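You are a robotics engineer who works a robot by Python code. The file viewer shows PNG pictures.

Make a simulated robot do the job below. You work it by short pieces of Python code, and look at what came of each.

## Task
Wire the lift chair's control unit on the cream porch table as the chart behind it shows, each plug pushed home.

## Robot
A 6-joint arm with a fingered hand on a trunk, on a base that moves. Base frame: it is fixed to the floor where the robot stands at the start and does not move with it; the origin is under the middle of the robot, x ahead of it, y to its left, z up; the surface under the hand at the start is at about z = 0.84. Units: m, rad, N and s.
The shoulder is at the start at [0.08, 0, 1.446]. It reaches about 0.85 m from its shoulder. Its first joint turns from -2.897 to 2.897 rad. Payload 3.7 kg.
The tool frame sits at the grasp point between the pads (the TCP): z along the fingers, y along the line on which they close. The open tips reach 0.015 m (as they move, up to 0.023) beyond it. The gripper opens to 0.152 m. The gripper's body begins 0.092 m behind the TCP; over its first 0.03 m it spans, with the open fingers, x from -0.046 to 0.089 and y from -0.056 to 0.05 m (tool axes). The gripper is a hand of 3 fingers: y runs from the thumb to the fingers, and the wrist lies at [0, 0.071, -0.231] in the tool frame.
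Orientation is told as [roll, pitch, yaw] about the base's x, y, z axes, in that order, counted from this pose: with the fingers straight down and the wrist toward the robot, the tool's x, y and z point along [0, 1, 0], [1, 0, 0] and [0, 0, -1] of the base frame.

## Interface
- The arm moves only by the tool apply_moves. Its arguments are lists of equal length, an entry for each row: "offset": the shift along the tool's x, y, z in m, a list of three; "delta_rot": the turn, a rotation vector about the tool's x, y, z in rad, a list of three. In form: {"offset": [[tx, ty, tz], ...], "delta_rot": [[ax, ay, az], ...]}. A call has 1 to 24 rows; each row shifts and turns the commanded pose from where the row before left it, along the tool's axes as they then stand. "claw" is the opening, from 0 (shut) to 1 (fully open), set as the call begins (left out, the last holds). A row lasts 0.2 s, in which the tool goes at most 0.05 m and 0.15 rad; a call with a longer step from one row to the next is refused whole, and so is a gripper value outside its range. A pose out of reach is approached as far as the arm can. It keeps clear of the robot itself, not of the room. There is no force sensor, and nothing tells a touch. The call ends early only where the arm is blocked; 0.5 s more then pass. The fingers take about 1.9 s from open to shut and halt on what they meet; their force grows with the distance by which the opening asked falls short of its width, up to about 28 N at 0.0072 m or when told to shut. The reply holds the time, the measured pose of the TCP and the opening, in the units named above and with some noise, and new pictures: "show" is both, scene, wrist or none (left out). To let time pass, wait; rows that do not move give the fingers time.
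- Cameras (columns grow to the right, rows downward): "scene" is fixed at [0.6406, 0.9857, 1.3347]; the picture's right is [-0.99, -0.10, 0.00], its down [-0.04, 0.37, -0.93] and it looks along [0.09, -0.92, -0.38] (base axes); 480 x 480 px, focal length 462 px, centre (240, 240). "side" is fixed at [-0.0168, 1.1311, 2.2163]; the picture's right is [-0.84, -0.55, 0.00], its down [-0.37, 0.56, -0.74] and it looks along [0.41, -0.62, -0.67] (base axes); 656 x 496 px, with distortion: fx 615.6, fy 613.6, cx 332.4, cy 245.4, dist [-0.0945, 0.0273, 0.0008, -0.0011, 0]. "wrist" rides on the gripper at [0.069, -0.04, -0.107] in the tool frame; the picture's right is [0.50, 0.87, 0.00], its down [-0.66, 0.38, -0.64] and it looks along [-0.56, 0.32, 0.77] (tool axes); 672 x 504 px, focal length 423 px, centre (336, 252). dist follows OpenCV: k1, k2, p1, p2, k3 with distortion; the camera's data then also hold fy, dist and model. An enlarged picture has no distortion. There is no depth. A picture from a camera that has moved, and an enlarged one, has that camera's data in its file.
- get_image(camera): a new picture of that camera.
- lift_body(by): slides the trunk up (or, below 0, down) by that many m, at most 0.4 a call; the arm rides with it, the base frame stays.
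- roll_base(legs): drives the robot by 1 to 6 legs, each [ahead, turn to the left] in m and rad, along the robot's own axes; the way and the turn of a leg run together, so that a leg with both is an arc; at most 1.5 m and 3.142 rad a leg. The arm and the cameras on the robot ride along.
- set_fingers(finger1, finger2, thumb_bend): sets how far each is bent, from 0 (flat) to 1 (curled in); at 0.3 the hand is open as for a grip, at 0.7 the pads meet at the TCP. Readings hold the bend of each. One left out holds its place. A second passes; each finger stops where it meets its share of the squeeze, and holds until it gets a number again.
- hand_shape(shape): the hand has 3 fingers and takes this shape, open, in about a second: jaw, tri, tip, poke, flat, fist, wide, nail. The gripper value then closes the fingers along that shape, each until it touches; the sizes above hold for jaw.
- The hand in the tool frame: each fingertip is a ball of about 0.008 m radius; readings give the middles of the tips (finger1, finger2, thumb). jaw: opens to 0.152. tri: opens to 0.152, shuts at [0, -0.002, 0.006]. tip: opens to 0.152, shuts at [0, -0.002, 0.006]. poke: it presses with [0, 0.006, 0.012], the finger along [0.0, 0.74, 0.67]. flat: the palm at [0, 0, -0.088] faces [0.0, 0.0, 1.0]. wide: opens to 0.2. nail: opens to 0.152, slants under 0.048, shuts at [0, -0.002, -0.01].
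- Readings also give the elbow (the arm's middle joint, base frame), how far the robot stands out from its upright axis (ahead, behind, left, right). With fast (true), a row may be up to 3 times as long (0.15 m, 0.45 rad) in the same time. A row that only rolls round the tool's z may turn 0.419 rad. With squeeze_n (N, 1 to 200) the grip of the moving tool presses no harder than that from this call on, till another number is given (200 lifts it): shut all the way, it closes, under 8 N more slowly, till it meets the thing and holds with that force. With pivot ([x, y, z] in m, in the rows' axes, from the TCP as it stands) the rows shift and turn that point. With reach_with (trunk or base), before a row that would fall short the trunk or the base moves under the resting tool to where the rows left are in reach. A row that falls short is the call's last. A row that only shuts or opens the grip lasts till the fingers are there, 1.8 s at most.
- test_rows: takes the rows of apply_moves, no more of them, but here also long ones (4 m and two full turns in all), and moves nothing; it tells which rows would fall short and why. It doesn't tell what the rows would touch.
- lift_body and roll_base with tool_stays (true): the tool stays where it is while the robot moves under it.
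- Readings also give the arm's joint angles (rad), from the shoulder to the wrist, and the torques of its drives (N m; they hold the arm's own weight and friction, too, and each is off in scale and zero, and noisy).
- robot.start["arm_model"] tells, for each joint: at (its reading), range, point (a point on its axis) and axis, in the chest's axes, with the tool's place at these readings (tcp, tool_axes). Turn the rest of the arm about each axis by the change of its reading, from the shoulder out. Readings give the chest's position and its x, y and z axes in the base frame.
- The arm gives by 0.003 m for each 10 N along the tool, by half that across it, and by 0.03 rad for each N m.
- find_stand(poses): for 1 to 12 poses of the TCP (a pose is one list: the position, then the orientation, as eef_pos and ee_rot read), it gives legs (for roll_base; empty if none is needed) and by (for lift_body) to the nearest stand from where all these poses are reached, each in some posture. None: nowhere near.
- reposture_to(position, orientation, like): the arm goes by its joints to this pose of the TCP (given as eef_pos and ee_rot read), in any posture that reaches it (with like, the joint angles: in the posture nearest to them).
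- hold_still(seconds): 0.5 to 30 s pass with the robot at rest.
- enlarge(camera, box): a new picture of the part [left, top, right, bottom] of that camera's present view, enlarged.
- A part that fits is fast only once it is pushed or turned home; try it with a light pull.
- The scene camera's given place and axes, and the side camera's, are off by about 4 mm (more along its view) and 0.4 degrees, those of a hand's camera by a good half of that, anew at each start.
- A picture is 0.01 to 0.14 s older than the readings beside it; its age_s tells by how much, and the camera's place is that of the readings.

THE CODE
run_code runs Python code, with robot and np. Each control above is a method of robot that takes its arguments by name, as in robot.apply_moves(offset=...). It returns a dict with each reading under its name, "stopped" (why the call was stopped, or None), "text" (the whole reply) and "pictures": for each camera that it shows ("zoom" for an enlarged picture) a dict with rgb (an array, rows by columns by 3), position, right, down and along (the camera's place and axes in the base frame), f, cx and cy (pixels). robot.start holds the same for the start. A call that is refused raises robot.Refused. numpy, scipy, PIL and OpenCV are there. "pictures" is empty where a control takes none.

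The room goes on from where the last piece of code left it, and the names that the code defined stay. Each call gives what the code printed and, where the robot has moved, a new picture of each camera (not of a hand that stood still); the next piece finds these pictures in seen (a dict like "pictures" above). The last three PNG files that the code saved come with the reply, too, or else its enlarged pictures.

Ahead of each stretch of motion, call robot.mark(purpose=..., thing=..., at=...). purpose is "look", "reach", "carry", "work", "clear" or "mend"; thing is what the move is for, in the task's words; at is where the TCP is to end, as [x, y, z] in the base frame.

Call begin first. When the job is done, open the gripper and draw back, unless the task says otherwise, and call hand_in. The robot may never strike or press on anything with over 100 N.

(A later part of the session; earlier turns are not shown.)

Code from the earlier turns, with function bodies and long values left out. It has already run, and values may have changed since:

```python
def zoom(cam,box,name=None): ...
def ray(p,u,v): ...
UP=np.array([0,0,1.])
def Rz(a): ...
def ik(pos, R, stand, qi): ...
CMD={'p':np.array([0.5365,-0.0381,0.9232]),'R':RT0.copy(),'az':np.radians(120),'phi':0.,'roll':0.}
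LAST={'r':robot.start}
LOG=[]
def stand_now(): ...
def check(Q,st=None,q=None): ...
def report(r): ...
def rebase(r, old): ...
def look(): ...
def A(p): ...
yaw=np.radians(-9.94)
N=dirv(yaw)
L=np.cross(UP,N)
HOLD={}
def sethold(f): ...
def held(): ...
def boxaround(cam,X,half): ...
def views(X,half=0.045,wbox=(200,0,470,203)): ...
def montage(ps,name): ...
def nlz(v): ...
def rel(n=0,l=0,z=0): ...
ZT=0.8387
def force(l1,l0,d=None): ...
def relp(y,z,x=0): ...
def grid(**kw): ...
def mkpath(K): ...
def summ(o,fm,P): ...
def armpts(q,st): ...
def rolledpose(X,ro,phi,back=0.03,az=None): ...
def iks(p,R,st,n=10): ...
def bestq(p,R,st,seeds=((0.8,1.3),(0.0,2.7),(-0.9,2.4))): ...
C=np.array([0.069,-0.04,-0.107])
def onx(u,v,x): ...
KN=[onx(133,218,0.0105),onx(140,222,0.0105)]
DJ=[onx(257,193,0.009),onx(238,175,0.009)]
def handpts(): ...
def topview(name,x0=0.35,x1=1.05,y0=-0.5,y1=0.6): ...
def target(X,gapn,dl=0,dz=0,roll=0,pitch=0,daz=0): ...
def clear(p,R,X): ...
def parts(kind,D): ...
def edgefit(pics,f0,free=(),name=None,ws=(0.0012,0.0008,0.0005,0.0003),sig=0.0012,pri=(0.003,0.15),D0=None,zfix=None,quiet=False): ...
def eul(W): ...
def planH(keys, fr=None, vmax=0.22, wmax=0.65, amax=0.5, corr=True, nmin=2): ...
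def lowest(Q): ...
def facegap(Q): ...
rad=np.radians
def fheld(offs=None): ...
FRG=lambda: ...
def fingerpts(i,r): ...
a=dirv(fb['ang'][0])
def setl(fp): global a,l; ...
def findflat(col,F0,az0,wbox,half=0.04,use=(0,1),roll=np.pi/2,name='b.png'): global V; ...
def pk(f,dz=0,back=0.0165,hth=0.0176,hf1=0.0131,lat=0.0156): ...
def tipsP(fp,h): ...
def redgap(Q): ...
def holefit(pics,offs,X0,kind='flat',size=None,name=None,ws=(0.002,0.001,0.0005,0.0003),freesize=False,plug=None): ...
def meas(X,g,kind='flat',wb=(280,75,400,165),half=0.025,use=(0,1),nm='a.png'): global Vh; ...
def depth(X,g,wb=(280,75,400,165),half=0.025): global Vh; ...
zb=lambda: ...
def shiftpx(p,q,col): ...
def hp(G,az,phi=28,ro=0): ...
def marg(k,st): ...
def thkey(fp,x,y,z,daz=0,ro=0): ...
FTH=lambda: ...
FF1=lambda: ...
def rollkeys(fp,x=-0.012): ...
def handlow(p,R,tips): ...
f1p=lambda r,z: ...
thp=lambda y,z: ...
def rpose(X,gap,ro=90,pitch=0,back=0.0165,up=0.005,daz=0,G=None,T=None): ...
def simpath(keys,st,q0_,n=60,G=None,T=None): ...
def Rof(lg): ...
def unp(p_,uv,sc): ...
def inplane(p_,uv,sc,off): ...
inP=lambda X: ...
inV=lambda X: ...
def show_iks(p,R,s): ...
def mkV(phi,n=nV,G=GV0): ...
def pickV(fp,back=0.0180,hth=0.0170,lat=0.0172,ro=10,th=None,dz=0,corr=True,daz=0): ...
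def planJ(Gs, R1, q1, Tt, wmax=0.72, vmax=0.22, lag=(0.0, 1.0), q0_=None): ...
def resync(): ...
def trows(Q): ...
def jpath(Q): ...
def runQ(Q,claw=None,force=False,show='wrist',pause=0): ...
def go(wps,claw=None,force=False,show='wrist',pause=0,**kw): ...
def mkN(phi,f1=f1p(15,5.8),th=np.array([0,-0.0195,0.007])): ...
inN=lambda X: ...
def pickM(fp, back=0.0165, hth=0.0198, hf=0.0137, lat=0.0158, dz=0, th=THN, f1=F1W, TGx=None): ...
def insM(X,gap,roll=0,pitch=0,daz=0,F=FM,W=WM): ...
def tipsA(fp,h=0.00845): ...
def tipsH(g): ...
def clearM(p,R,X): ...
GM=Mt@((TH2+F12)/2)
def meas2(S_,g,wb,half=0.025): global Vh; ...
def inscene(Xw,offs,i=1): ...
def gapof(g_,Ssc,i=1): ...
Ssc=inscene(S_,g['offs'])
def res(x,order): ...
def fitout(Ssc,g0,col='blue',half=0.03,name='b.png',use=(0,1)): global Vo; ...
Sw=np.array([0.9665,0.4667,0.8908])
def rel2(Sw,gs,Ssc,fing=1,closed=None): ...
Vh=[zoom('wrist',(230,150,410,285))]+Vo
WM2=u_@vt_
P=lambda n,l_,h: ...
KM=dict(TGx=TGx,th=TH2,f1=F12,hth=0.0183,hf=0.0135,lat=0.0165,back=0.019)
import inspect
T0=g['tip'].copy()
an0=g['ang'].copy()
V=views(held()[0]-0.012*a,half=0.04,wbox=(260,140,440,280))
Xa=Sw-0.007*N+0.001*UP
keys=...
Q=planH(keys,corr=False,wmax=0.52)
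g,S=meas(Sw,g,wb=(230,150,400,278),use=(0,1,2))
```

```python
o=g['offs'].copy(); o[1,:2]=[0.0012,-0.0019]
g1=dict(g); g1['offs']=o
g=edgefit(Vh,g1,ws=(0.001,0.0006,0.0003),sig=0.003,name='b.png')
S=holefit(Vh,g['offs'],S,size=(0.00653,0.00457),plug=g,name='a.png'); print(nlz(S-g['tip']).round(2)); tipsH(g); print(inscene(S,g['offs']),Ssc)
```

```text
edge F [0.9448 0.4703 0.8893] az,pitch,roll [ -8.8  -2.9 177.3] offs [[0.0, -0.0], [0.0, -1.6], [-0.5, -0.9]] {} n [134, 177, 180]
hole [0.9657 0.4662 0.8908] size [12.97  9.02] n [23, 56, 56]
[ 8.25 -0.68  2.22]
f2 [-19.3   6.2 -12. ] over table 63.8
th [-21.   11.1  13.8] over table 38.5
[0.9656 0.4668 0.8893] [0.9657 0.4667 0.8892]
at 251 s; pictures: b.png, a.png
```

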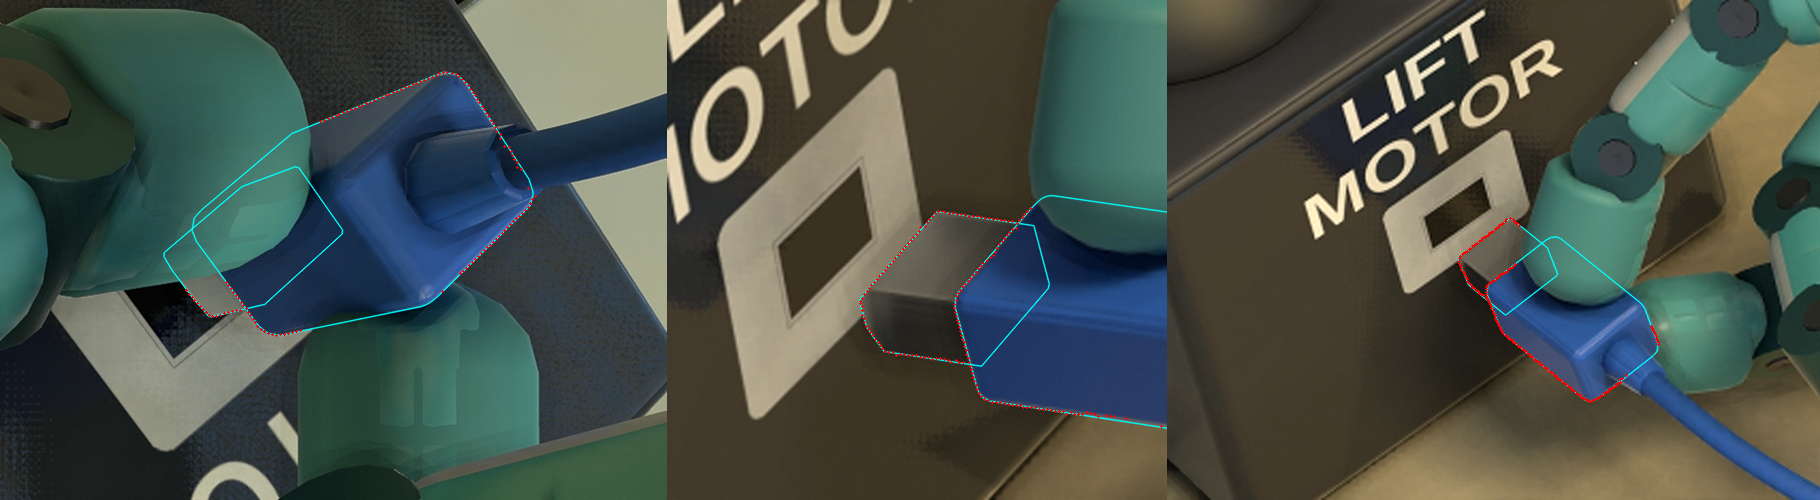

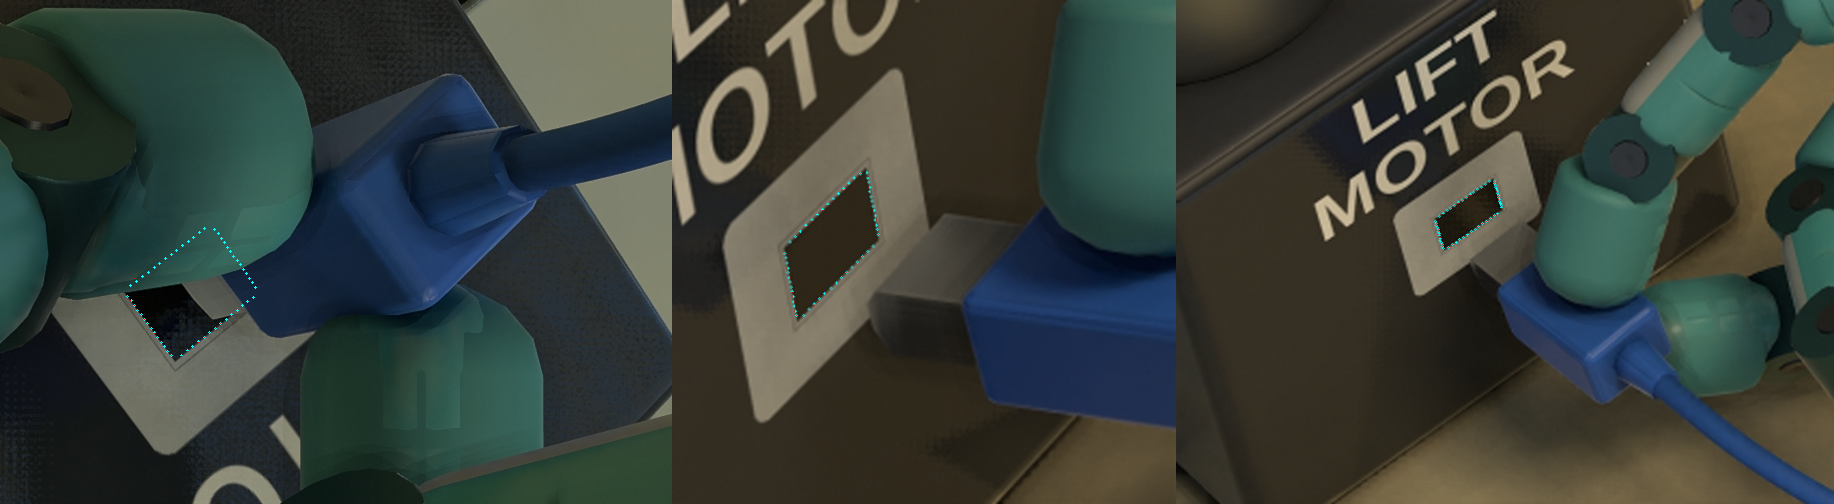

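```python
sethold(g); Sw=S.copy()
robot.mark(purpose='work',thing='blue lead plug into the lift motor socket',at=(CMD['p']+0.02*N).round(4).tolist())
r=go([rel(6.5,-0.8,2.2)],vmax=0.05); REF=LOG[-1]
g,S=meas(Sw,g,wb=(230,150,400,278),use=(0,1,2)); tipsH(g)
```

```text
t 252.3 stop None eef [0.9224 0.4644 0.9008] cam-cmd [ 0.2  0.2 -2.6] mm rot [ 0.08  0.41 -0.19] deg eef-cmd [-0.7 -0.4 -0.5]
  bend [1.0, 0.69, 0.35] tips [[-0.0195, -0.0111, -0.0468], [-0.0091, 0.0056, 0.0062], [0.0005, -0.0188, 0.0082]] q [-0.04, 0.525, 0.0, 0.958, -0.305, -0.913, -0.187] tau [-0.15, 13.83, 1.66, 6.18, -0.29, 0.6, 0.22]
edge F [0.9529 0.4695 0.8918] az,pitch,roll [ -8.6  -2.9 177.4] offs [[0.0, -0.0], [-1.7, -1.8], [-2.0, -1.7]] {} n [139, 196, 177]
hole [0.9672 0.4666 0.8912] size [12.94  9.11] n [11, 35, 33]
hole - tip [ 1.54 -0.71  0.11]
f2 [-19.2   6.1 -12.1] over table 66.3
th [-20.9  11.1  13.7] over table 41.0
at 252 s; pictures: scene, wrist, side, b.png, a.png
```

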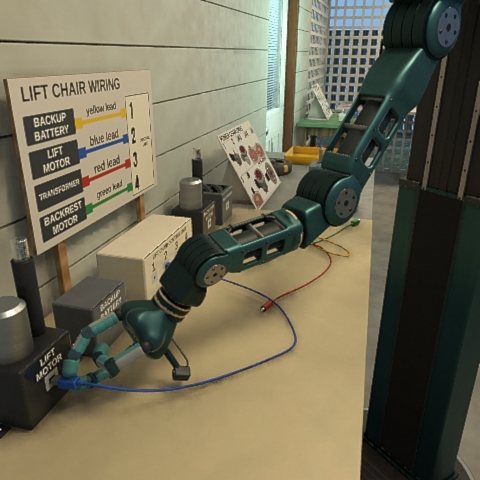

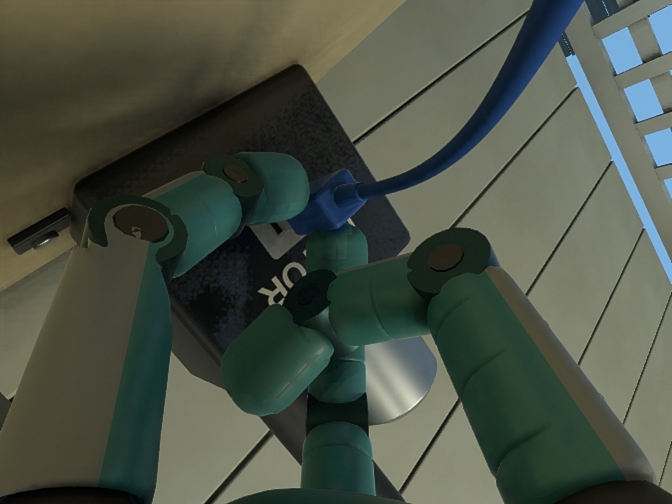

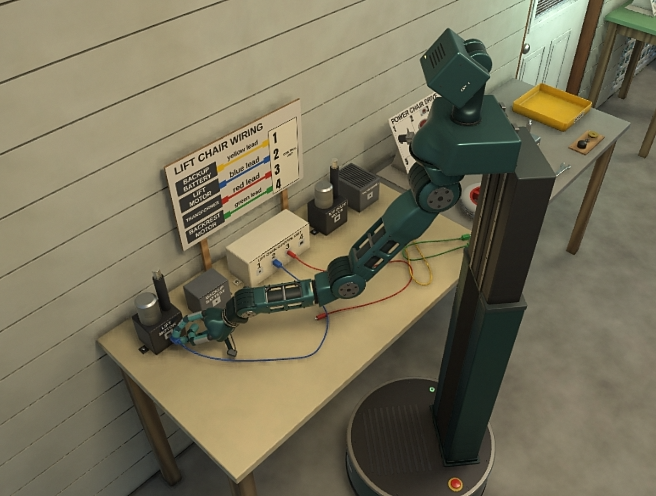

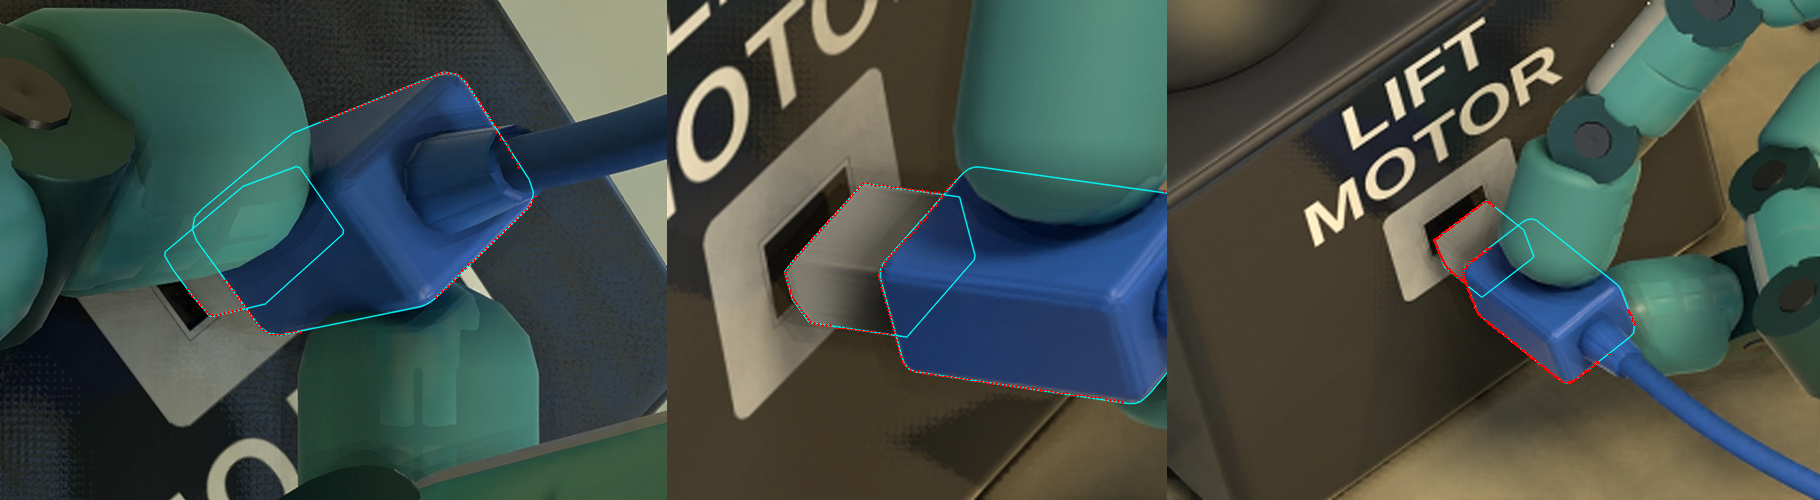

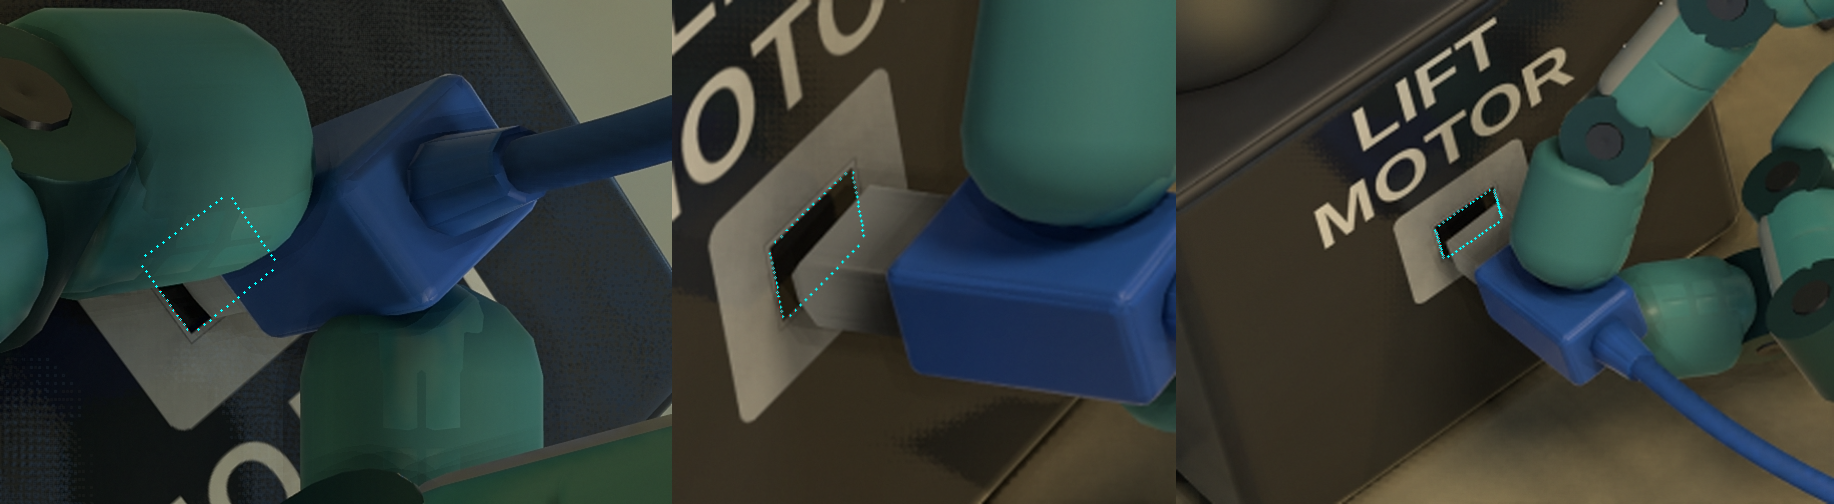

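```python
Sw=S.copy(); gpre=g
r=go([rel(1.0,-0.8,0),rel(6,-0.8,-0.1),rel(13,-0.3,-0.3)],vmax=0.02); force(LOG[-1],REF)
g0=dict(g); g0['F']=Ssc-0.008*N; g0['ang']=g['ang']
gs=fitout(Ssc,g0); rel2(Sw,gs,Ssc)
```

```text
t 253.7 stop None eef [0.9348 0.461  0.8995] cam-cmd [-0.9 -1.  -1.2] mm rot [ 0.09  0.33 -0.13] deg eef-cmd [-1.1 -1.3 -1.5]
  bend [1.0, 0.73, 0.68] tips [[-0.0195, -0.0111, -0.0468], [-0.0033, 0.0015, 0.0035], [-0.0003, -0.0132, 0.0054]] q [-0.017, 0.557, 0.0, 0.906, -0.295, -0.887, -0.206] tau [-0.41, 13.22, 1.61, 6.07, -0.2, 0.72, 0.19]
dtau [-0.26 -0.61 -0.11  0.09  0.12 -0.03] per N along n [ 0.501  0.312  0.136 -0.095  0.045  0.078] F(n,l,z) [ 0.8  1.7 -1.1] n only -0.5
fit F [0.9578 0.4681 0.8892] az,pitch,roll [ -8.6  -2.9 177.4] offs [[0.0, 0.0], [0.0, 0.0]] {} n [0, 0] ok False
edge F [0.958  0.4673 0.8881] az,pitch,roll [-11.9  -7.3 177.4] offs [[-0.0, 0.0], [-0.2, -0.1]] {} n [74, 96]
gap 8.4 off-axis 0.3
th [-25.5 -13.4  -4.6]
finger now [-26.4  -9.    9.8]
finger closed [-24.3  -7.9  11.4]
plug axis 0 [-7.7 -0.7 -1.1]
plug axis 0.028 [-35.4   0.2   2.5]
plug axis 0.037 [-44.4   0.5   3.7]
at 254 s; pictures: scene, wrist, side, b.png
```

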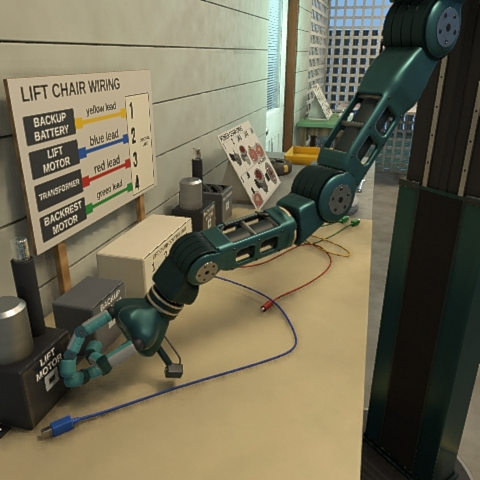

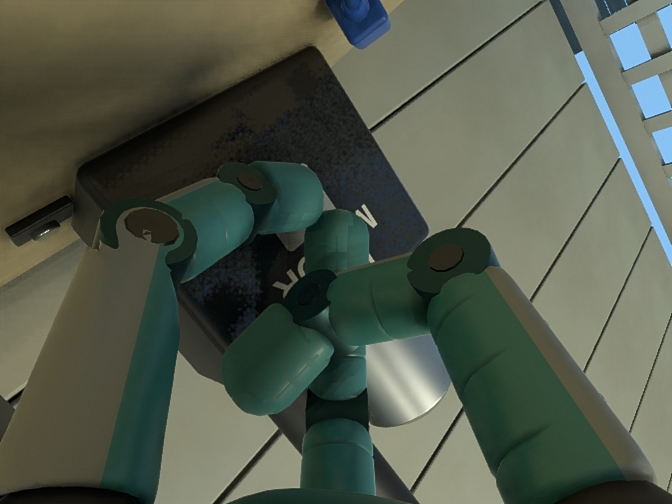

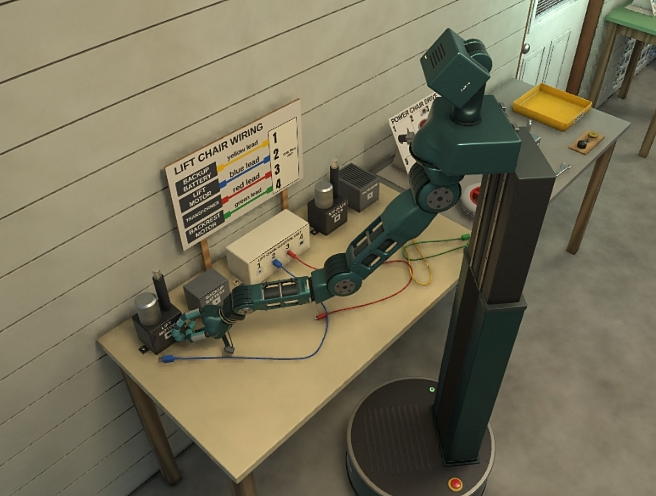

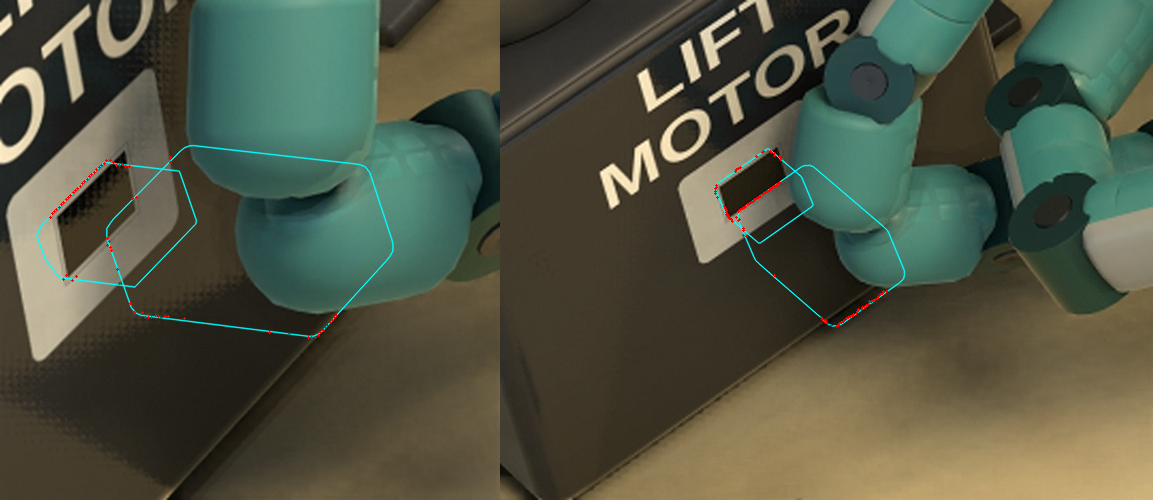

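```python
import linecache,re
ks=[k for k in linecache.cache if not k.endswith('.py') or 'piece' in k]
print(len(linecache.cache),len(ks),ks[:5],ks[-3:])
V=views(np.array([0.94,0.54,0.85]),half=0.08,wbox=(200,0,470,203)); montage(V,'a.png')
```

```text
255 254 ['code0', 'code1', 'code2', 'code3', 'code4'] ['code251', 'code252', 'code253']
at 254 s; pictures: a.png
```

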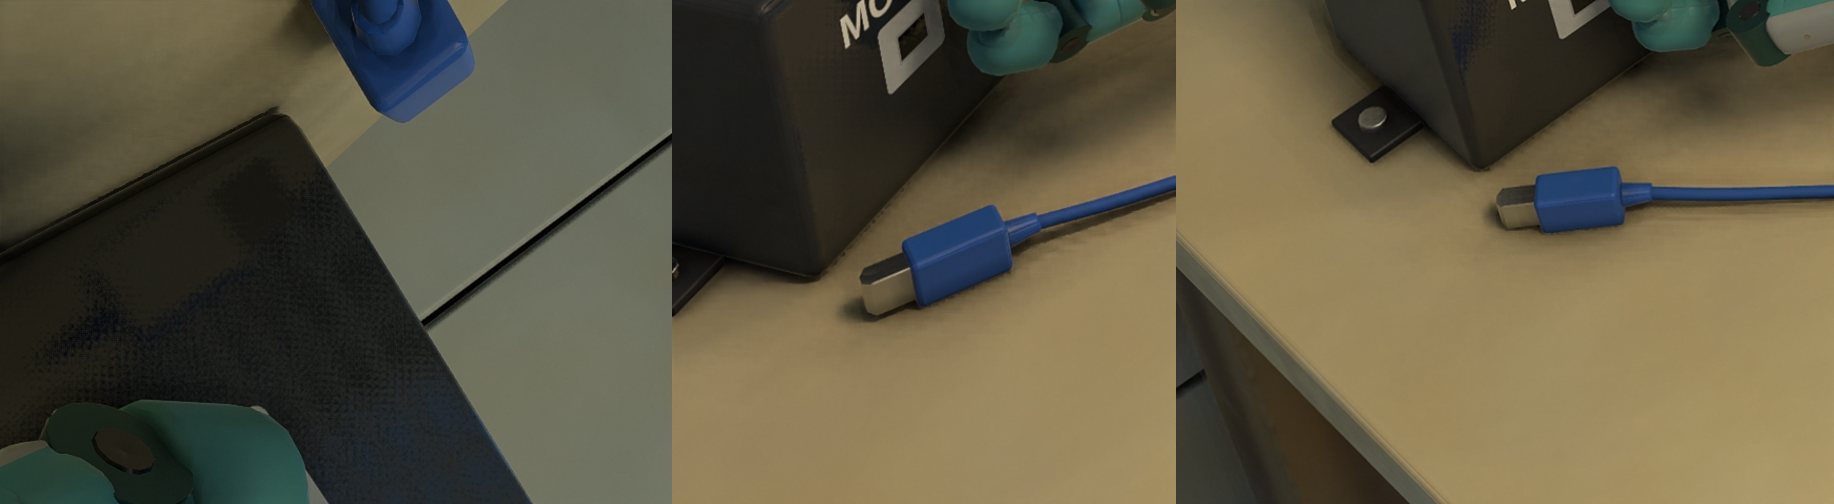

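```python
print(robot.start.keys()); print(robot.start.get('text','')[:1500])
last=None
for lg in LOG:
    key=(tuple(lg['bend']),str(lg['fingertips']))
    if key!=last: print(round(lg['t'],1),lg['bend'],(np.array(lg['fingertips'])*1000).round(1).tolist(),lg.get('claw'))
    last=key
print(LOG[-1].keys())
```

```text
[-0.7, -17.3, 5.7]] None
90.8 [0.6, 0.66, 0.65] [[23.9, 14.0, 6.9], [-12.8, 7.6, 5.4], [-0.7, -17.3, 5.7]] None
91.7 [0.6, 0.65, 0.65] [[23.9, 14.0, 6.9], [-15.5, 8.9, 6.8], [-0.7, -17.3, 5.7]] None
94.0 [0.6, 0.62, 0.65] [[23.9, 14.0, 6.9], [-19.7, 10.2, 8.3], [-0.7, -17.3, 5.7]] None
95.3 [0.6, 0.89, 0.66] [[23.9, 14.0, 6.9], [17.4, -9.2, -26.5], [-0.5, -16.1, 6.2]] None
96.8 [0.6, 0.95, 0.35] [[23.9, 14.0, 6.9], [17.9, -11.0, -37.8], [-0.4, -17.3, 5.9]] None
98.8 [0.7, 0.95, 0.35] [[6.9, 4.1, 5.3], [17.9, -11.0, -37.8], [0.0, -21.7, 8.8]] None
104.5 [0.71, 0.95, 0.35] [[6.0, 3.3, 4.4], [17.9, -11.0, -37.8], [0.0, -21.7, 8.8]] None
107.0 [0.75, 0.95, 0.67] [[-1.0, -0.8, -0.2], [17.9, -11.0, -37.8], [-0.2, -15.8, 5.5]] None
111.0 [0.62, 0.95, 0.67] [[20.3, 10.5, 5.6], [17.9, -11.0, -37.8], [-0.2, -15.8, 5.5]] None
112.5 [0.62, 0.95, 0.67] [[20.5, 12.0, 6.1], [17.9, -11.0, -37.8], [-0.2, -15.8, 5.5]] None
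114.2 [0.71, 0.95, 0.67] [[6.3, 4.1, 5.3], [17.9, -11.0, -37.8], [-0.2, -15.8, 5.5]] None
116.0 [0.71, 0.95, 0.67] [[4.7, 2.9, 4.8], [17.9, -11.0, -37.8], [-0.2, -15.8, 5.5]] None
116.9 [0.6, 0.95, 0.67] [[23.1, 13.2, 6.2], [17.9, -11.0, -37.8], [-0.2, -15.8, 5.5]] None
118.9 [0.6, 0.95, 0.67] [[24.6, 14.2, 6.3], [17.9, -11.0, -37.8], [-0.2, -15.8, 5.5]] None
120.7 [0.65, 0.95, 0.67] [[13.2, 7.7, 10.8], [17.9, -11.0, -37.8], [-0.1, -17.0, 6.0]] None
122.2 [0.65, 0.95, 0.67] [[10.8, 6.8, 11.9], [17.9, -11.0, -37.8], [-0.1, -17.0, 6.0]] None
124.1 [0.6, 0.95, 0.35] [[22.1, 13.0, 9.9], [17.9, -11.0, -37.8], [-0.1, -17.0, 6.0]] None
125.3 [0.6, 0.95, 0.67] [[22.4, 13.7, 7.0], [17.9, -11.0, -37.8], [-0.1, -17.0, 6.0]] None
127.2 [0.67, 0.95, 0.35] [[8.9, 4.4, 9.1], [17.9, -11.0, -37.8], [0.6, -20.4, 7.3]] None
128.1 [0.68, 0.95, 0.35] [[9.9, 6.6, 6.7], [17.9, -11.0, -37.8], [0.5, -19.2, 6.4]] None
131.7 [0.68, 0.95, 0.35] [[10.6, 5.4, 6.1], [17.9, -11.0, -37.8], [0.5, -19.2, 6.4]] None
133.8 [0.69, 0.95, 0.35] [[8.9, 4.9, 6.1], [17.9, -11.0, -37.8], [0.5, -19.2, 6.4]] None
134.7 [0.7, 0.95, 0.35] [[7.4, 5.3, 5.0], [17.9, -11.0, -37.8], [-0.1, -20.1, 7.4]] None
137.0 [0.67, 0.95, 0.35] [[14.3, 8.2, 2.1], [17.9, -11.0, -37.8], [-0.1, -20.1, 7.4]] None
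138.4 [0.63, 0.95, 0.35] [[19.6, 10.7, 6.7], [17.9, -11.0, -37.8], [-0.1, -20.1, 7.4]] None
140.5 [0.72, 0.95, 0.35] [[2.5, 1.9, 2.5], [17.9, -11.0, -37.8], [-0.1, -20.1, 7.4]] None
141.9 [0.73, 0.95, 0.35] [[1.1, 0.0, 2.3], [17.9, -11.0, -37.8], [0.3, -20.7, 7.2]] None
142.9 [0.73, 0.95, 0.35] [[2.1, 0.7, 1.5], [17.9, -11.0, -37.8], [0.3, -20.7, 7.2]] None
143.5 [0.74, 0.95, 0.35] [[0.7, 0.6, 1.1], [17.9, -11.0, -37.8], [-0.8, -22.0, 7.2]] None
144.8 [0.72, 0.95, 0.35] [[4.5, 3.0, 3.2], [17.9, -11.0, -37.8], [0.1, -19.3, 7.0]] None
145.7 [0.6, 0.95, 0.35] [[23.3, 13.2, 6.1], [17.9, -11.0, -37.8], [0.1, -19.3, 7.0]] None
155.8 [0.6, 0.95, 0.35] [[22.6, 14.1, 6.0], [17.9, -11.0, -37.8], [0.1, -19.3, 7.0]] None
157.3 [0.6, 0.95, 0.35] [[23.7, 13.6, 6.5], [17.9, -11.0, -37.8], [0.1, -19.3, 7.0]] None
158.5 [0.6, 0.95, 0.58] [[23.7, 13.6, 6.5], [17.9, -11.0, -37.8], [0.4, -25.9, 1.8]] None
160.2 [0.6, 0.95, 0.58] [[23.7, 13.6, 6.5], [17.9, -11.0, -37.8], [0.1, -24.9, 0.2]] None
161.5 [0.61, 0.96, 0.76] [[19.1, 11.6, 11.2], [18.3, -11.3, -39.0], [-0.1, 6.5, -11.1]] None
162.7 [0.59, 0.95, 0.57] [[25.3, 13.5, 6.7], [17.9, -11.5, -38.0], [0.0, -27.3, -0.6]] None
163.9 [0.59, 0.95, 0.57] [[25.3, 13.5, 6.7], [17.9, -11.5, -38.0], [0.2, -27.4, -0.5]] None
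164.6 [0.64, 0.66, 0.36] [[16.6, 10.2, 6.1], [-14.5, 8.0, 6.0], [-0.1, -63.9, 6.0]] None
166.0 [0.61, 0.92, 0.37] [[22.3, 13.4, 5.6], [19.2, -10.8, -30.4], [-0.1, -70.1, 5.6]] None
171.2 [0.66, 0.66, 0.65] [[15.7, 9.0, 5.9], [-13.8, 7.9, 5.6], [-0.5, -17.4, 5.3]] None
172.5 [0.61, 0.92, 0.65] [[21.5, 11.9, 5.8], [19.2, -11.5, -29.9], [-0.5, -17.4, 5.3]] None
173.6 [0.61, 1.0, 0.36] [[21.5, 11.9, 5.8], [19.5, -11.4, -46.9], [-0.7, -17.4, 5.5]] None
174.4 [0.61, 1.0, 0.35] [[21.5, 11.9, 5.8], [19.5, -11.4, -46.9], [-0.7, -17.4, 5.5]] None
175.6 [0.74, 1.0, 0.34] [[0.0, 0.2, 1.3], [19.5, -11.4, -46.9], [-0.1, -26.3, 9.3]] None
177.6 [0.73, 1.0, 0.35] [[1.2, 1.2, 1.2], [19.5, -11.4, -46.9], [0.1, -18.2, 6.6]] None
178.6 [0.6, 1.0, 0.35] [[23.7, 14.0, 6.2], [19.5, -11.4, -46.9], [0.1, -18.2, 6.6]] None
183.4 [0.59, 1.0, 0.35] [[24.3, 15.7, 6.2], [19.5, -11.4, -46.9], [0.1, -18.2, 6.6]] None
187.9 [0.66, 0.65, 0.65] [[13.0, 8.2, 5.4], [-15.1, 8.6, 6.2], [0.1, -18.2, 6.6]] None
189.1 [0.9, 0.6, 0.65] [[-18.6, -11.4, -26.3], [-24.2, 13.2, 6.1], [0.1, -18.2, 6.6]] None
192.3 [1.0, 0.6, 0.36] [[-19.1, -10.6, -47.9], [-24.2, 13.2, 6.1], [0.1, -18.2, 6.6]] None
194.6 [1.0, 0.71, 0.35] [[-19.1, -10.6, -47.9], [-5.4, 2.4, 4.1], [-0.2, -23.8, 7.9]] None
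195.9 [1.0, 0.73, 0.34] [[-19.1, -10.6, -47.9], [-1.8, 0.8, 1.8], [0.3, -26.3, 8.9]] None
200.8 [1.0, 0.81, 0.36] [[-19.1, -10.6, -47.9], [11.5, -7.2, -8.6], [-0.1, -25.6, 9.0]] None
204.0 [1.0, 0.82, 0.37] [[-19.1, -10.6, -47.9], [11.8, -7.8, -10.4], [0.1, -23.0, 9.5]] None
205.3 [1.0, 0.62, 0.34] [[-19.1, -10.6, -47.9], [-20.3, 10.8, 7.8], [0.1, -23.0, 9.5]] None
206.2 [1.0, 0.62, 0.34] [[-19.1, -10.6, -47.9], [-20.0, 11.3, 5.9], [0.1, -23.0, 9.5]] None
209.3 [0.67, 0.66, 0.67] [[13.4, 6.8, 5.2], [-12.8, 7.4, 5.9], [0.1, -14.6, 5.7]] None
210.6 [0.91, 0.58, 0.67] [[-19.2, -11.2, -28.2], [-27.2, 15.6, 5.6], [0.1, -14.6, 5.7]] None
211.6 [1.0, 0.58, 0.68] [[-19.3, -10.5, -47.1], [-27.2, 15.6, 5.6], [0.1, -14.6, 5.7]] None
212.8 [1.0, 0.68, 0.34] [[-19.0, -11.3, -47.6], [-9.5, 5.3, 7.1], [0.4, -19.9, 8.0]] None
218.9 [1.0, 0.7, 0.34] [[-19.0, -11.3, -47.6], [-7.0, 3.5, 6.8], [-0.5, -20.8, 8.6]] None
219.7 [1.0, 0.71, 0.34] [[-19.0, -11.3, -47.6], [-6.1, 4.5, 4.8], [0.9, -19.9, 8.0]] None
220.4 [1.0, 0.71, 0.34] [[-19.0, -11.3, -47.6], [-5.7, 2.8, 5.6], [-0.3, -19.8, 7.7]] None
221.2 [1.0, 0.7, 0.34] [[-19.0, -11.3, -47.6], [-7.0, 4.2, 6.5], [-0.3, -19.8, 7.7]] None
221.9 [1.0, 0.69, 0.34] [[-19.0, -11.3, -47.6], [-7.6, 4.6, 7.2], [-0.3, -19.8, 7.7]] None
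223.3 [1.0, 0.67, 0.34] [[-19.0, -11.3, -47.6], [-10.5, 7.0, 7.3], [0.5, -20.0, 7.5]] None
224.5 [1.0, 0.66, 0.34] [[-19.0, -11.3, -47.6], [-13.4, 7.9, 6.7], [0.5, -20.0, 7.5]] None
225.4 [1.0, 0.63, 0.34] [[-19.0, -11.3, -47.6], [-19.1, 11.4, 6.1], [0.5, -20.0, 7.5]] None
226.7 [1.0, 0.63, 0.34] [[-19.0, -11.3, -47.6], [-19.1, 11.4, 6.1], [0.3, -19.5, 8.1]] None
227.8 [1.0, 0.63, 0.34] [[-19.0, -11.3, -47.6], [-19.1, 11.4, 6.1], [-0.5, -19.1, 7.9]] None
229.1 [1.0, 0.72, 0.33] [[-19.0, -11.3, -47.6], [-2.8, 1.9, 4.6], [-0.1, -25.1, 9.4]] None
230.1 [1.0, 0.74, 0.33] [[-19.0, -11.3, -47.6], [0.1, 0.1, 3.4], [0.8, -26.5, 10.4]] None
231.1 [1.0, 0.74, 0.33] [[-19.0, -11.3, -47.6], [1.2, -1.3, 1.9], [0.8, -26.5, 10.4]] None
233.5 [1.0, 0.68, 0.33] [[-19.0, -11.3, -47.6], [-10.7, 5.9, 5.9], [0.8, -26.5, 10.4]] None
234.5 [1.0, 0.68, 0.33] [[-19.0, -11.3, -47.6], [-9.8, 6.5, 6.2], [0.8, -26.5, 10.4]] None
238.0 [1.0, 0.68, 0.33] [[-19.0, -11.3, -47.6], [-11.1, 5.9, 6.3], [0.8, -26.5, 10.4]] None
239.1 [1.0, 0.67, 0.33] [[-19.0, -11.3, -47.6], [-12.3, 6.6, 6.1], [0.8, -26.5, 10.4]] None
241.8 [0.72, 0.72, 0.66] [[5.7, 4.7, 2.0], [-6.2, 2.8, 2.0], [0.2, -9.0, 1.7]] None
243.1 [0.92, 0.58, 0.66] [[-20.2, -11.0, -31.3], [-26.7, 14.9, 6.4], [0.2, -16.3, 6.4]] None
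244.0 [1.0, 0.58, 0.67] [[-18.2, -11.0, -46.9], [-26.7, 14.9, 6.4], [0.2, -16.3, 6.4]] None
245.3 [1.0, 0.69, 0.35] [[-19.5, -11.1, -46.8], [-9.1, 5.6, 6.2], [-0.2, -20.3, 7.5]] None
246.4 [1.0, 0.69, 0.35] [[-19.5, -11.1, -46.8], [-9.1, 5.6, 6.2], [-0.1, -18.7, 6.8]] None
251.5 [1.0, 0.69, 0.35] [[-19.5, -11.1, -46.8], [-9.1, 5.6, 6.2], [0.5, -18.8, 8.2]] None
253.7 [1.0, 0.73, 0.68] [[-19.5, -11.1, -46.8], [-3.3, 1.5, 3.5], [-0.3, -13.2, 5.4]] None
dict_keys(['stopped', 'text', 't', 'eef_pos', 'ee_rot', 'opening', 'shape', 'bend', 'fingertips', 'joint angles', 'joint torques', 'elbow', "joints allow a turn about the tool's z of", 'trunk travel left (down, up)', 'robot x, y, heading', 'stands out', 'chest position', 'chest axes'])
at 254 s; pictures: none, as the robot has not moved
```

```python
pz=A(V[1]); o_,d_=ray(pz,237,275); F0=o_+d_*(ZT+0.0085-o_[2])/d_[2]; o_,d_=ray(pz,333,236); F1=o_+d_*(ZT+0.0085-o_[2])/d_[2]; print(F0,F1,np.degrees(np.arctan2(*(F0-F1)[1::-1])))
fp=findflat('blue',F0,np.arctan2(*(F0-F1)[1::-1]),(200,0,470,203),use=(1,2))
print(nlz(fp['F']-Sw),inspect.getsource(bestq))
KM2=dict(KM); KM2.update(hth=0.0152,hf=0.0128,back=0.0175)
st=stand_now()
for K_ in (KM,KM2):
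    p0,R0=pickM(fp,dz=0,**K_); print(p0,show_iks(p0,R0,st),clearM(p0,R0,Sw))
    for i,r_ in ((0,0.02),(1,0.03),(2,0.016)): print(i,(((Sw-(p0+fingerpts(i,r_)@R0.T))@N).min()-0.0105)*1000)
    print('cam',nlz(p0+R0@C-Sw))
```

```text
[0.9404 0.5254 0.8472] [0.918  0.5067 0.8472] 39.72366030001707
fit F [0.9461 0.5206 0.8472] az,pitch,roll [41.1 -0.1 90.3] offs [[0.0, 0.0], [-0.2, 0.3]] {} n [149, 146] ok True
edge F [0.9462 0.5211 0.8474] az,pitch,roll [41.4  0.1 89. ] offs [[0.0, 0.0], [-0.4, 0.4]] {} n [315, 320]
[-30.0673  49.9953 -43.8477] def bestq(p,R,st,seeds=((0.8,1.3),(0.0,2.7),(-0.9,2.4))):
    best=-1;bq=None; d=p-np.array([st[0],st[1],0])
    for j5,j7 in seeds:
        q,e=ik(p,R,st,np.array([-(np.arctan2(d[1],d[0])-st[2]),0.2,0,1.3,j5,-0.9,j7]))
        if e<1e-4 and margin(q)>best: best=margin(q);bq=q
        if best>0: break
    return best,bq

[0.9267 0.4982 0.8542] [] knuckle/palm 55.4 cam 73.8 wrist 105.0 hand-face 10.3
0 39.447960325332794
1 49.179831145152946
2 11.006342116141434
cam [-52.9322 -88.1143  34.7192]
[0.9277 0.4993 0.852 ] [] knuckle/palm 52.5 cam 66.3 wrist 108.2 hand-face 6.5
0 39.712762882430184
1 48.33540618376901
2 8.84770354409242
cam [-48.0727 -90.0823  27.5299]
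at 254 s; pictures: b.png
```

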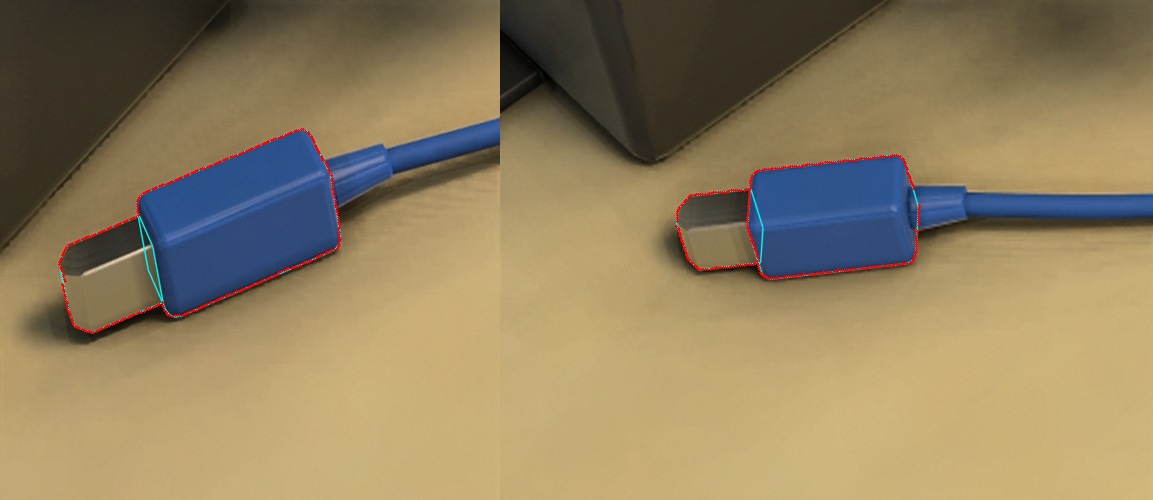

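```python
print(LAST['r']['trunk travel left (down, up)'],st)
def pickM2(fp,daz=0,dz=0,K=None):
    K=K or KM2; p,R=pickM(fp,dz=dz,**K); th=p+R@(np.array(K['th'])); Rd=Rz(rad(daz)); return th+Rd@(p-th),Rd@R
for daz in (0,-6):
  p0,R0=pickM2(fp,daz); print(daz,clearM(p0,R0,Sw))
  for cz in (1.33,1.30,1.27,1.24):
    s_=st[:3]+(cz,); pi_,Ri_=insM(Sw,-0.013,roll=177,pitch=-5,F=np.array([-0.0142,-0.0057,0.0205]),W=WM2)
    print(cz,show_iks(p0,R0,s_),show_iks(pi_,Ri_,s_)[:1])
```

```text
[-0.732, 0.108] (0.3482, 0.0, 0.675, 1.372)
0 knuckle/palm 52.5 cam 66.3 wrist 108.2 hand-face 6.5
1.33 [] [([0.05, 0.56, 1.05, -0.07, -1.01, -0.33], 1.0)]
1.3 [([-0.17, 0.74, 0.69, -1.22, -0.73, -1.21], 0.65), ([-0.17, 0.74, 0.69, 1.92, 0.73, 1.93], 0.23)] [([0.05, 0.56, 1.17, -0.06, -1.13, -0.34], 0.88)]
1.27 [([-0.17, 0.71, 0.87, -1.08, -0.79, -1.41], 0.83), ([-0.17, 0.71, 0.87, 2.06, 0.79, 1.73], 0.17)] [([0.05, 0.57, 1.27, -0.06, -1.24, -0.34], 0.77)]
1.24 [([-0.17, 0.7, 1.0, -0.98, -0.85, -1.55], 0.97), ([-0.17, 0.7, 1.0, 2.16, 0.85, 1.59], 0.11)] [([0.05, 0.59, 1.35, -0.06, -1.34, -0.35], 0.67)]
-6 knuckle/palm 52.5 cam 66.3 wrist 108.2 hand-face 10.2
1.33 [] [([0.05, 0.56, 1.05, -0.07, -1.01, -0.33], 1.0)]
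1.3 [([-0.2, 0.84, 0.5, -1.33, -0.83, -1.02], 0.46), ([-0.2, 0.84, 0.5, 1.81, 0.83, 2.12], 0.13)] [([0.05, 0.56, 1.17, -0.06, -1.13, -0.34], 0.88)]
1.27 [([-0.2, 0.77, 0.75, -1.18, -0.89, -1.26], 0.71), ([-0.2, 0.77, 0.75, 1.96, 0.89, 1.89], 0.07)] [([0.05, 0.57, 1.27, -0.06, -1.24, -0.34], 0.77)]
1.24 [([-0.2, 0.75, 0.9, -1.09, -0.95, -1.41], 0.86), ([-0.2, 0.75, 0.9, 2.05, 0.95, 1.73], 0.01)] [([0.05, 0.59, 1.35, -0.06, -1.34, -0.35], 0.67)]
at 254 s; pictures: none, as the robot has not moved
```

```python
KM2.update(th=np.array([0,-0.0145,0.0056]),f1=np.array([0.0193,0.0111,0.0063]))
p0,R0=pickM2(fp,-5); p1=p0+np.array([0,0,0.025+0.09])-0.003*N; R1=R0
q1,e=ik(p1,R1,st,np.array([-0.2,0.75,0,0.8,-1.15,-0.85,-1.3])); print(e,q1)
Gnow=CMD['p']+CMD['R']@GM
Q=planJ([(0.3,Gnow-0.025*N+0.005*L+0.03*UP),(1,p1+R1@GM)],R1,q1,GM,wmax=0.7,lag=(0.05,1.0))
print(len(Q),check(Q)); print((lowest(Q)*1000).round(0)); print((facegap(Q)*1000).round(0)); print(trows(Q)['text'][:60])
```

```text
2.940558459446894e-07 [-0.2024  0.7479  0.      0.8431 -1.1333 -0.9063 -1.3518]
16 {'n': 16, 'margin': 0.808, 'err': 0.0, 'jump': 0.11, 'q': array([-0.2 ,  0.75,  0.84, -1.13, -0.91, -1.35])}
[ 21.  24.  30.  38.  48.  59.  71.  84.  98. 112. 126. 141. 153. 161.
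 167. 168.]
[37. 37. 37. 35. 31. 26. 21. 17. 14. 12. 11. 10. 10. 11. 12. 12.]
every row is in reach
fingertips at the last pose, as now be
at 254 s; pictures: scene, wrist, side
```

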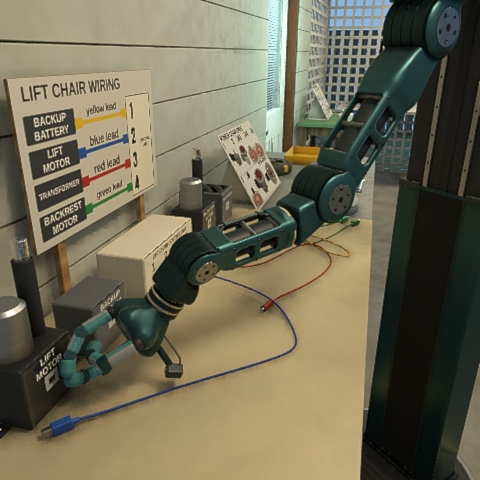

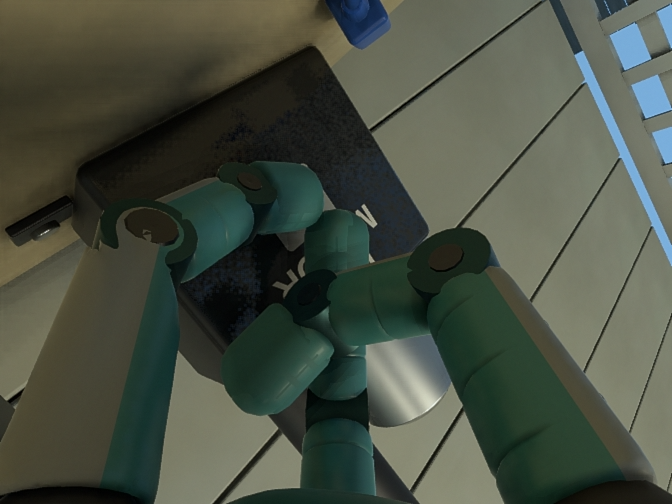

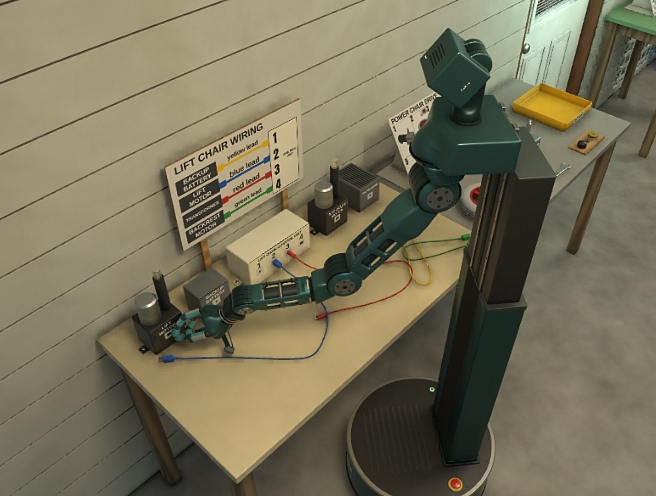

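```python
p1=p0+np.array([0,0,0.025+0.09])-0.006*N; q1,e=ik(p1,R1,st,q1)
Q=planJ([(0.35,Gnow-0.03*N+0.005*L+0.032*UP),(1,p1+R1@GM)],R1,q1,GM,wmax=0.7,lag=(0.05,1.0)); print(facegap(Q).min())
robot.mark(purpose='mend',thing='blue lead plug that fell in front of the lift motor',at=p0.round(4).tolist())
r=runQ(Q)
r=robot.set_fingers(finger2=0.585); report(r)
V=[zoom('scene',boxaround('scene',LAST['p'],0.12)),zoom('side',boxaround('side',LAST['p'],0.12))]; montage(V,'a.png')
```

```text
0.014462721275851171
t 257.4 stop None eef [0.9209 0.4997 0.9657] cam-cmd [-1.1 -2.9 -2.3] mm rot [-0.02  0.12 -0.01] deg eef-cmd [-2.1 -1.8 -1.4]
  bend [1.0, 0.73, 0.68] tips [[-0.0195, -0.0111, -0.0468], [-0.0033, 0.0015, 0.0035], [-0.0003, -0.0132, 0.0054]] q [-0.215, 0.73, 0.0, 0.878, -1.124, -0.927, -1.363] tau [-0.95, 16.17, 1.43, 5.9, -0.81, 0.2, 0.18]
t 258.3 stop None eef [0.9208 0.4998 0.9655] eef-cmd [-2.2 -1.7 -1.6]
  bend [1.0, 0.59, 0.68] tips [[-0.0195, -0.0111, -0.0468], [-0.0256, 0.0142, 0.006], [-0.0003, -0.0132, 0.0054]] q [-0.215, 0.73, 0.0, 0.878, -1.122, -0.927, -1.363] tau [-0.59, 16.14, 0.75, 5.98, -0.75, 0.31, 0.17]
at 258 s; pictures: scene, wrist, side, a.png
```

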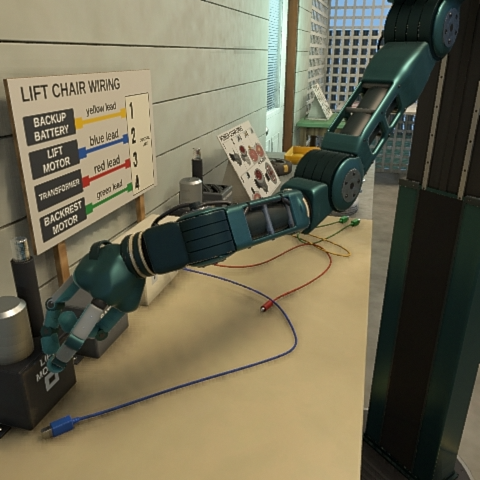

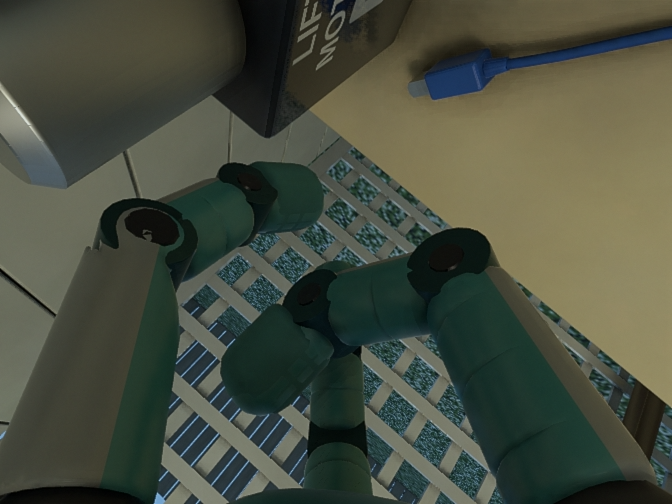

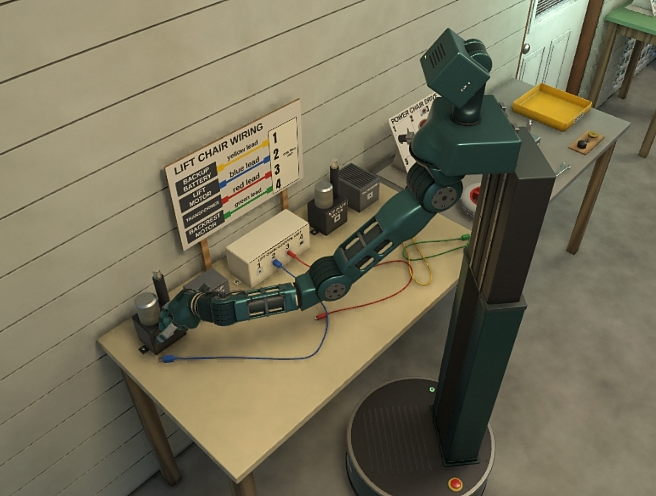

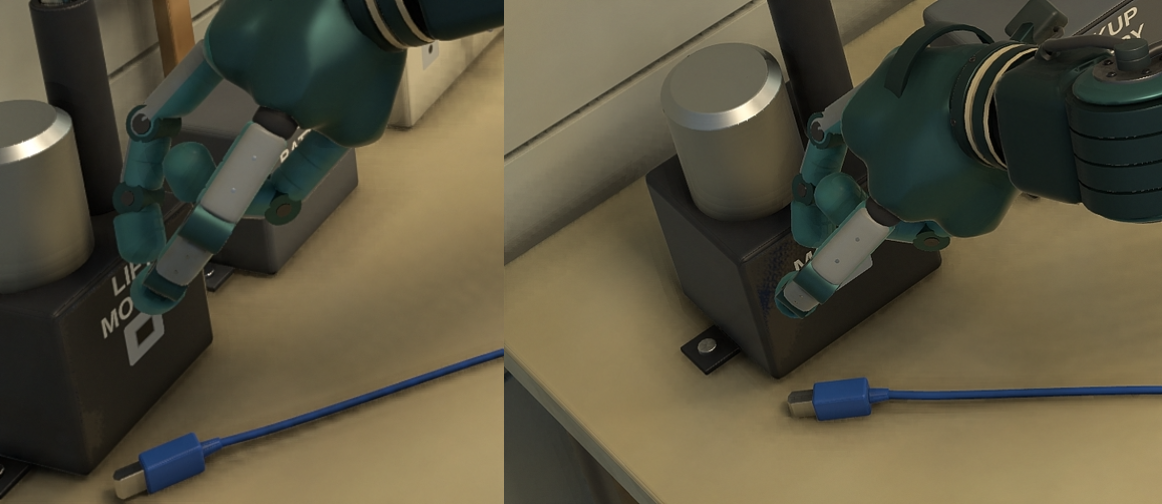

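```python
def tri2(obs):
    M=np.zeros((3,3));b=np.zeros(3)
    for p,u,v in obs:
        o,d=ray(A(p),u,v); d=d/np.linalg.norm(d); P_=np.eye(3)-np.outer(d,d); M+=P_; b+=P_@o
    return np.linalg.solve(M,b)
s0=V[0]['rgb'].shape[0]/504; s1=V[1]['rgb'].shape[0]/504
for (u,v),(u2,v2) in (((142,122),(817,128)),((128,197),(802,188))):
    X=tri2([(V[0],u*s0,v*s0),(V[1],(u2-504)*s1,v2*s1)]); print(nlz(X-Ssc))
print([nlz(LAST['p']+LAST['R']@(k*[-1,1,1])-Sw) for k in KN+DJ])
```

```text
[-24.6578   5.7542 131.8608]
[-23.5433  21.5817  99.7853]
[array([-26.4384,   4.7396, 132.6763]), array([-27.8039,   4.9017, 132.3252]), array([-32.1288,  19.3981, 101.5036]), array([-25.1183,  19.8097, 100.9499])]
at 258 s; pictures: none, as the robot has not moved
```

```python
old=stand_now(); r=robot.lift_body(by=-0.088); rebase(r,old); report(r); look(); st=stand_now(); print(st)
fp=findflat('blue',fp['F'],fp['ang'][0],(280,110,470,260),use=(0,1))
tipsA(fp)
```

```text
t 259.9 stop None eef [0.9233 0.4998 0.8779] eef-cmd [ 0.3 -1.7 -2.8]
  bend [1.0, 0.58, 0.68] tips [[-0.0195, -0.0111, -0.0468], [-0.0277, 0.0149, 0.0067], [-0.0007, -0.0137, 0.0049]] q [-0.215, 0.731, 0.0, 0.867, -1.129, -0.922, -1.353] tau [-0.11, 15.66, 0.94, 5.69, -0.81, 0.39, 0.17]
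cam-cmd [-1.1 -2.5 -2.5] rot [ 0.04  0.1  -0.12]
(0.3482, 0.0, 0.675, 1.2856)
fit F [0.944  0.5229 0.8475] az,pitch,roll [41.6 -0.1 89.8] offs [[0.0, -0.0], [1.0, 1.6]] {} n [131, 194] ok True
edge F [0.9443 0.5232 0.8474] az,pitch,roll [41.6  0.1 89.1] offs [[0.0, -0.0], [0.7, 1.8]] {} n [203, 223]
f2 along -15.5 left 23.9 height by plug 40.7 by table 40.9
th along -24.1 left -14.5 height by plug 41.6 by table 41.8
at 260 s; pictures: scene, wrist, side, b.png
```

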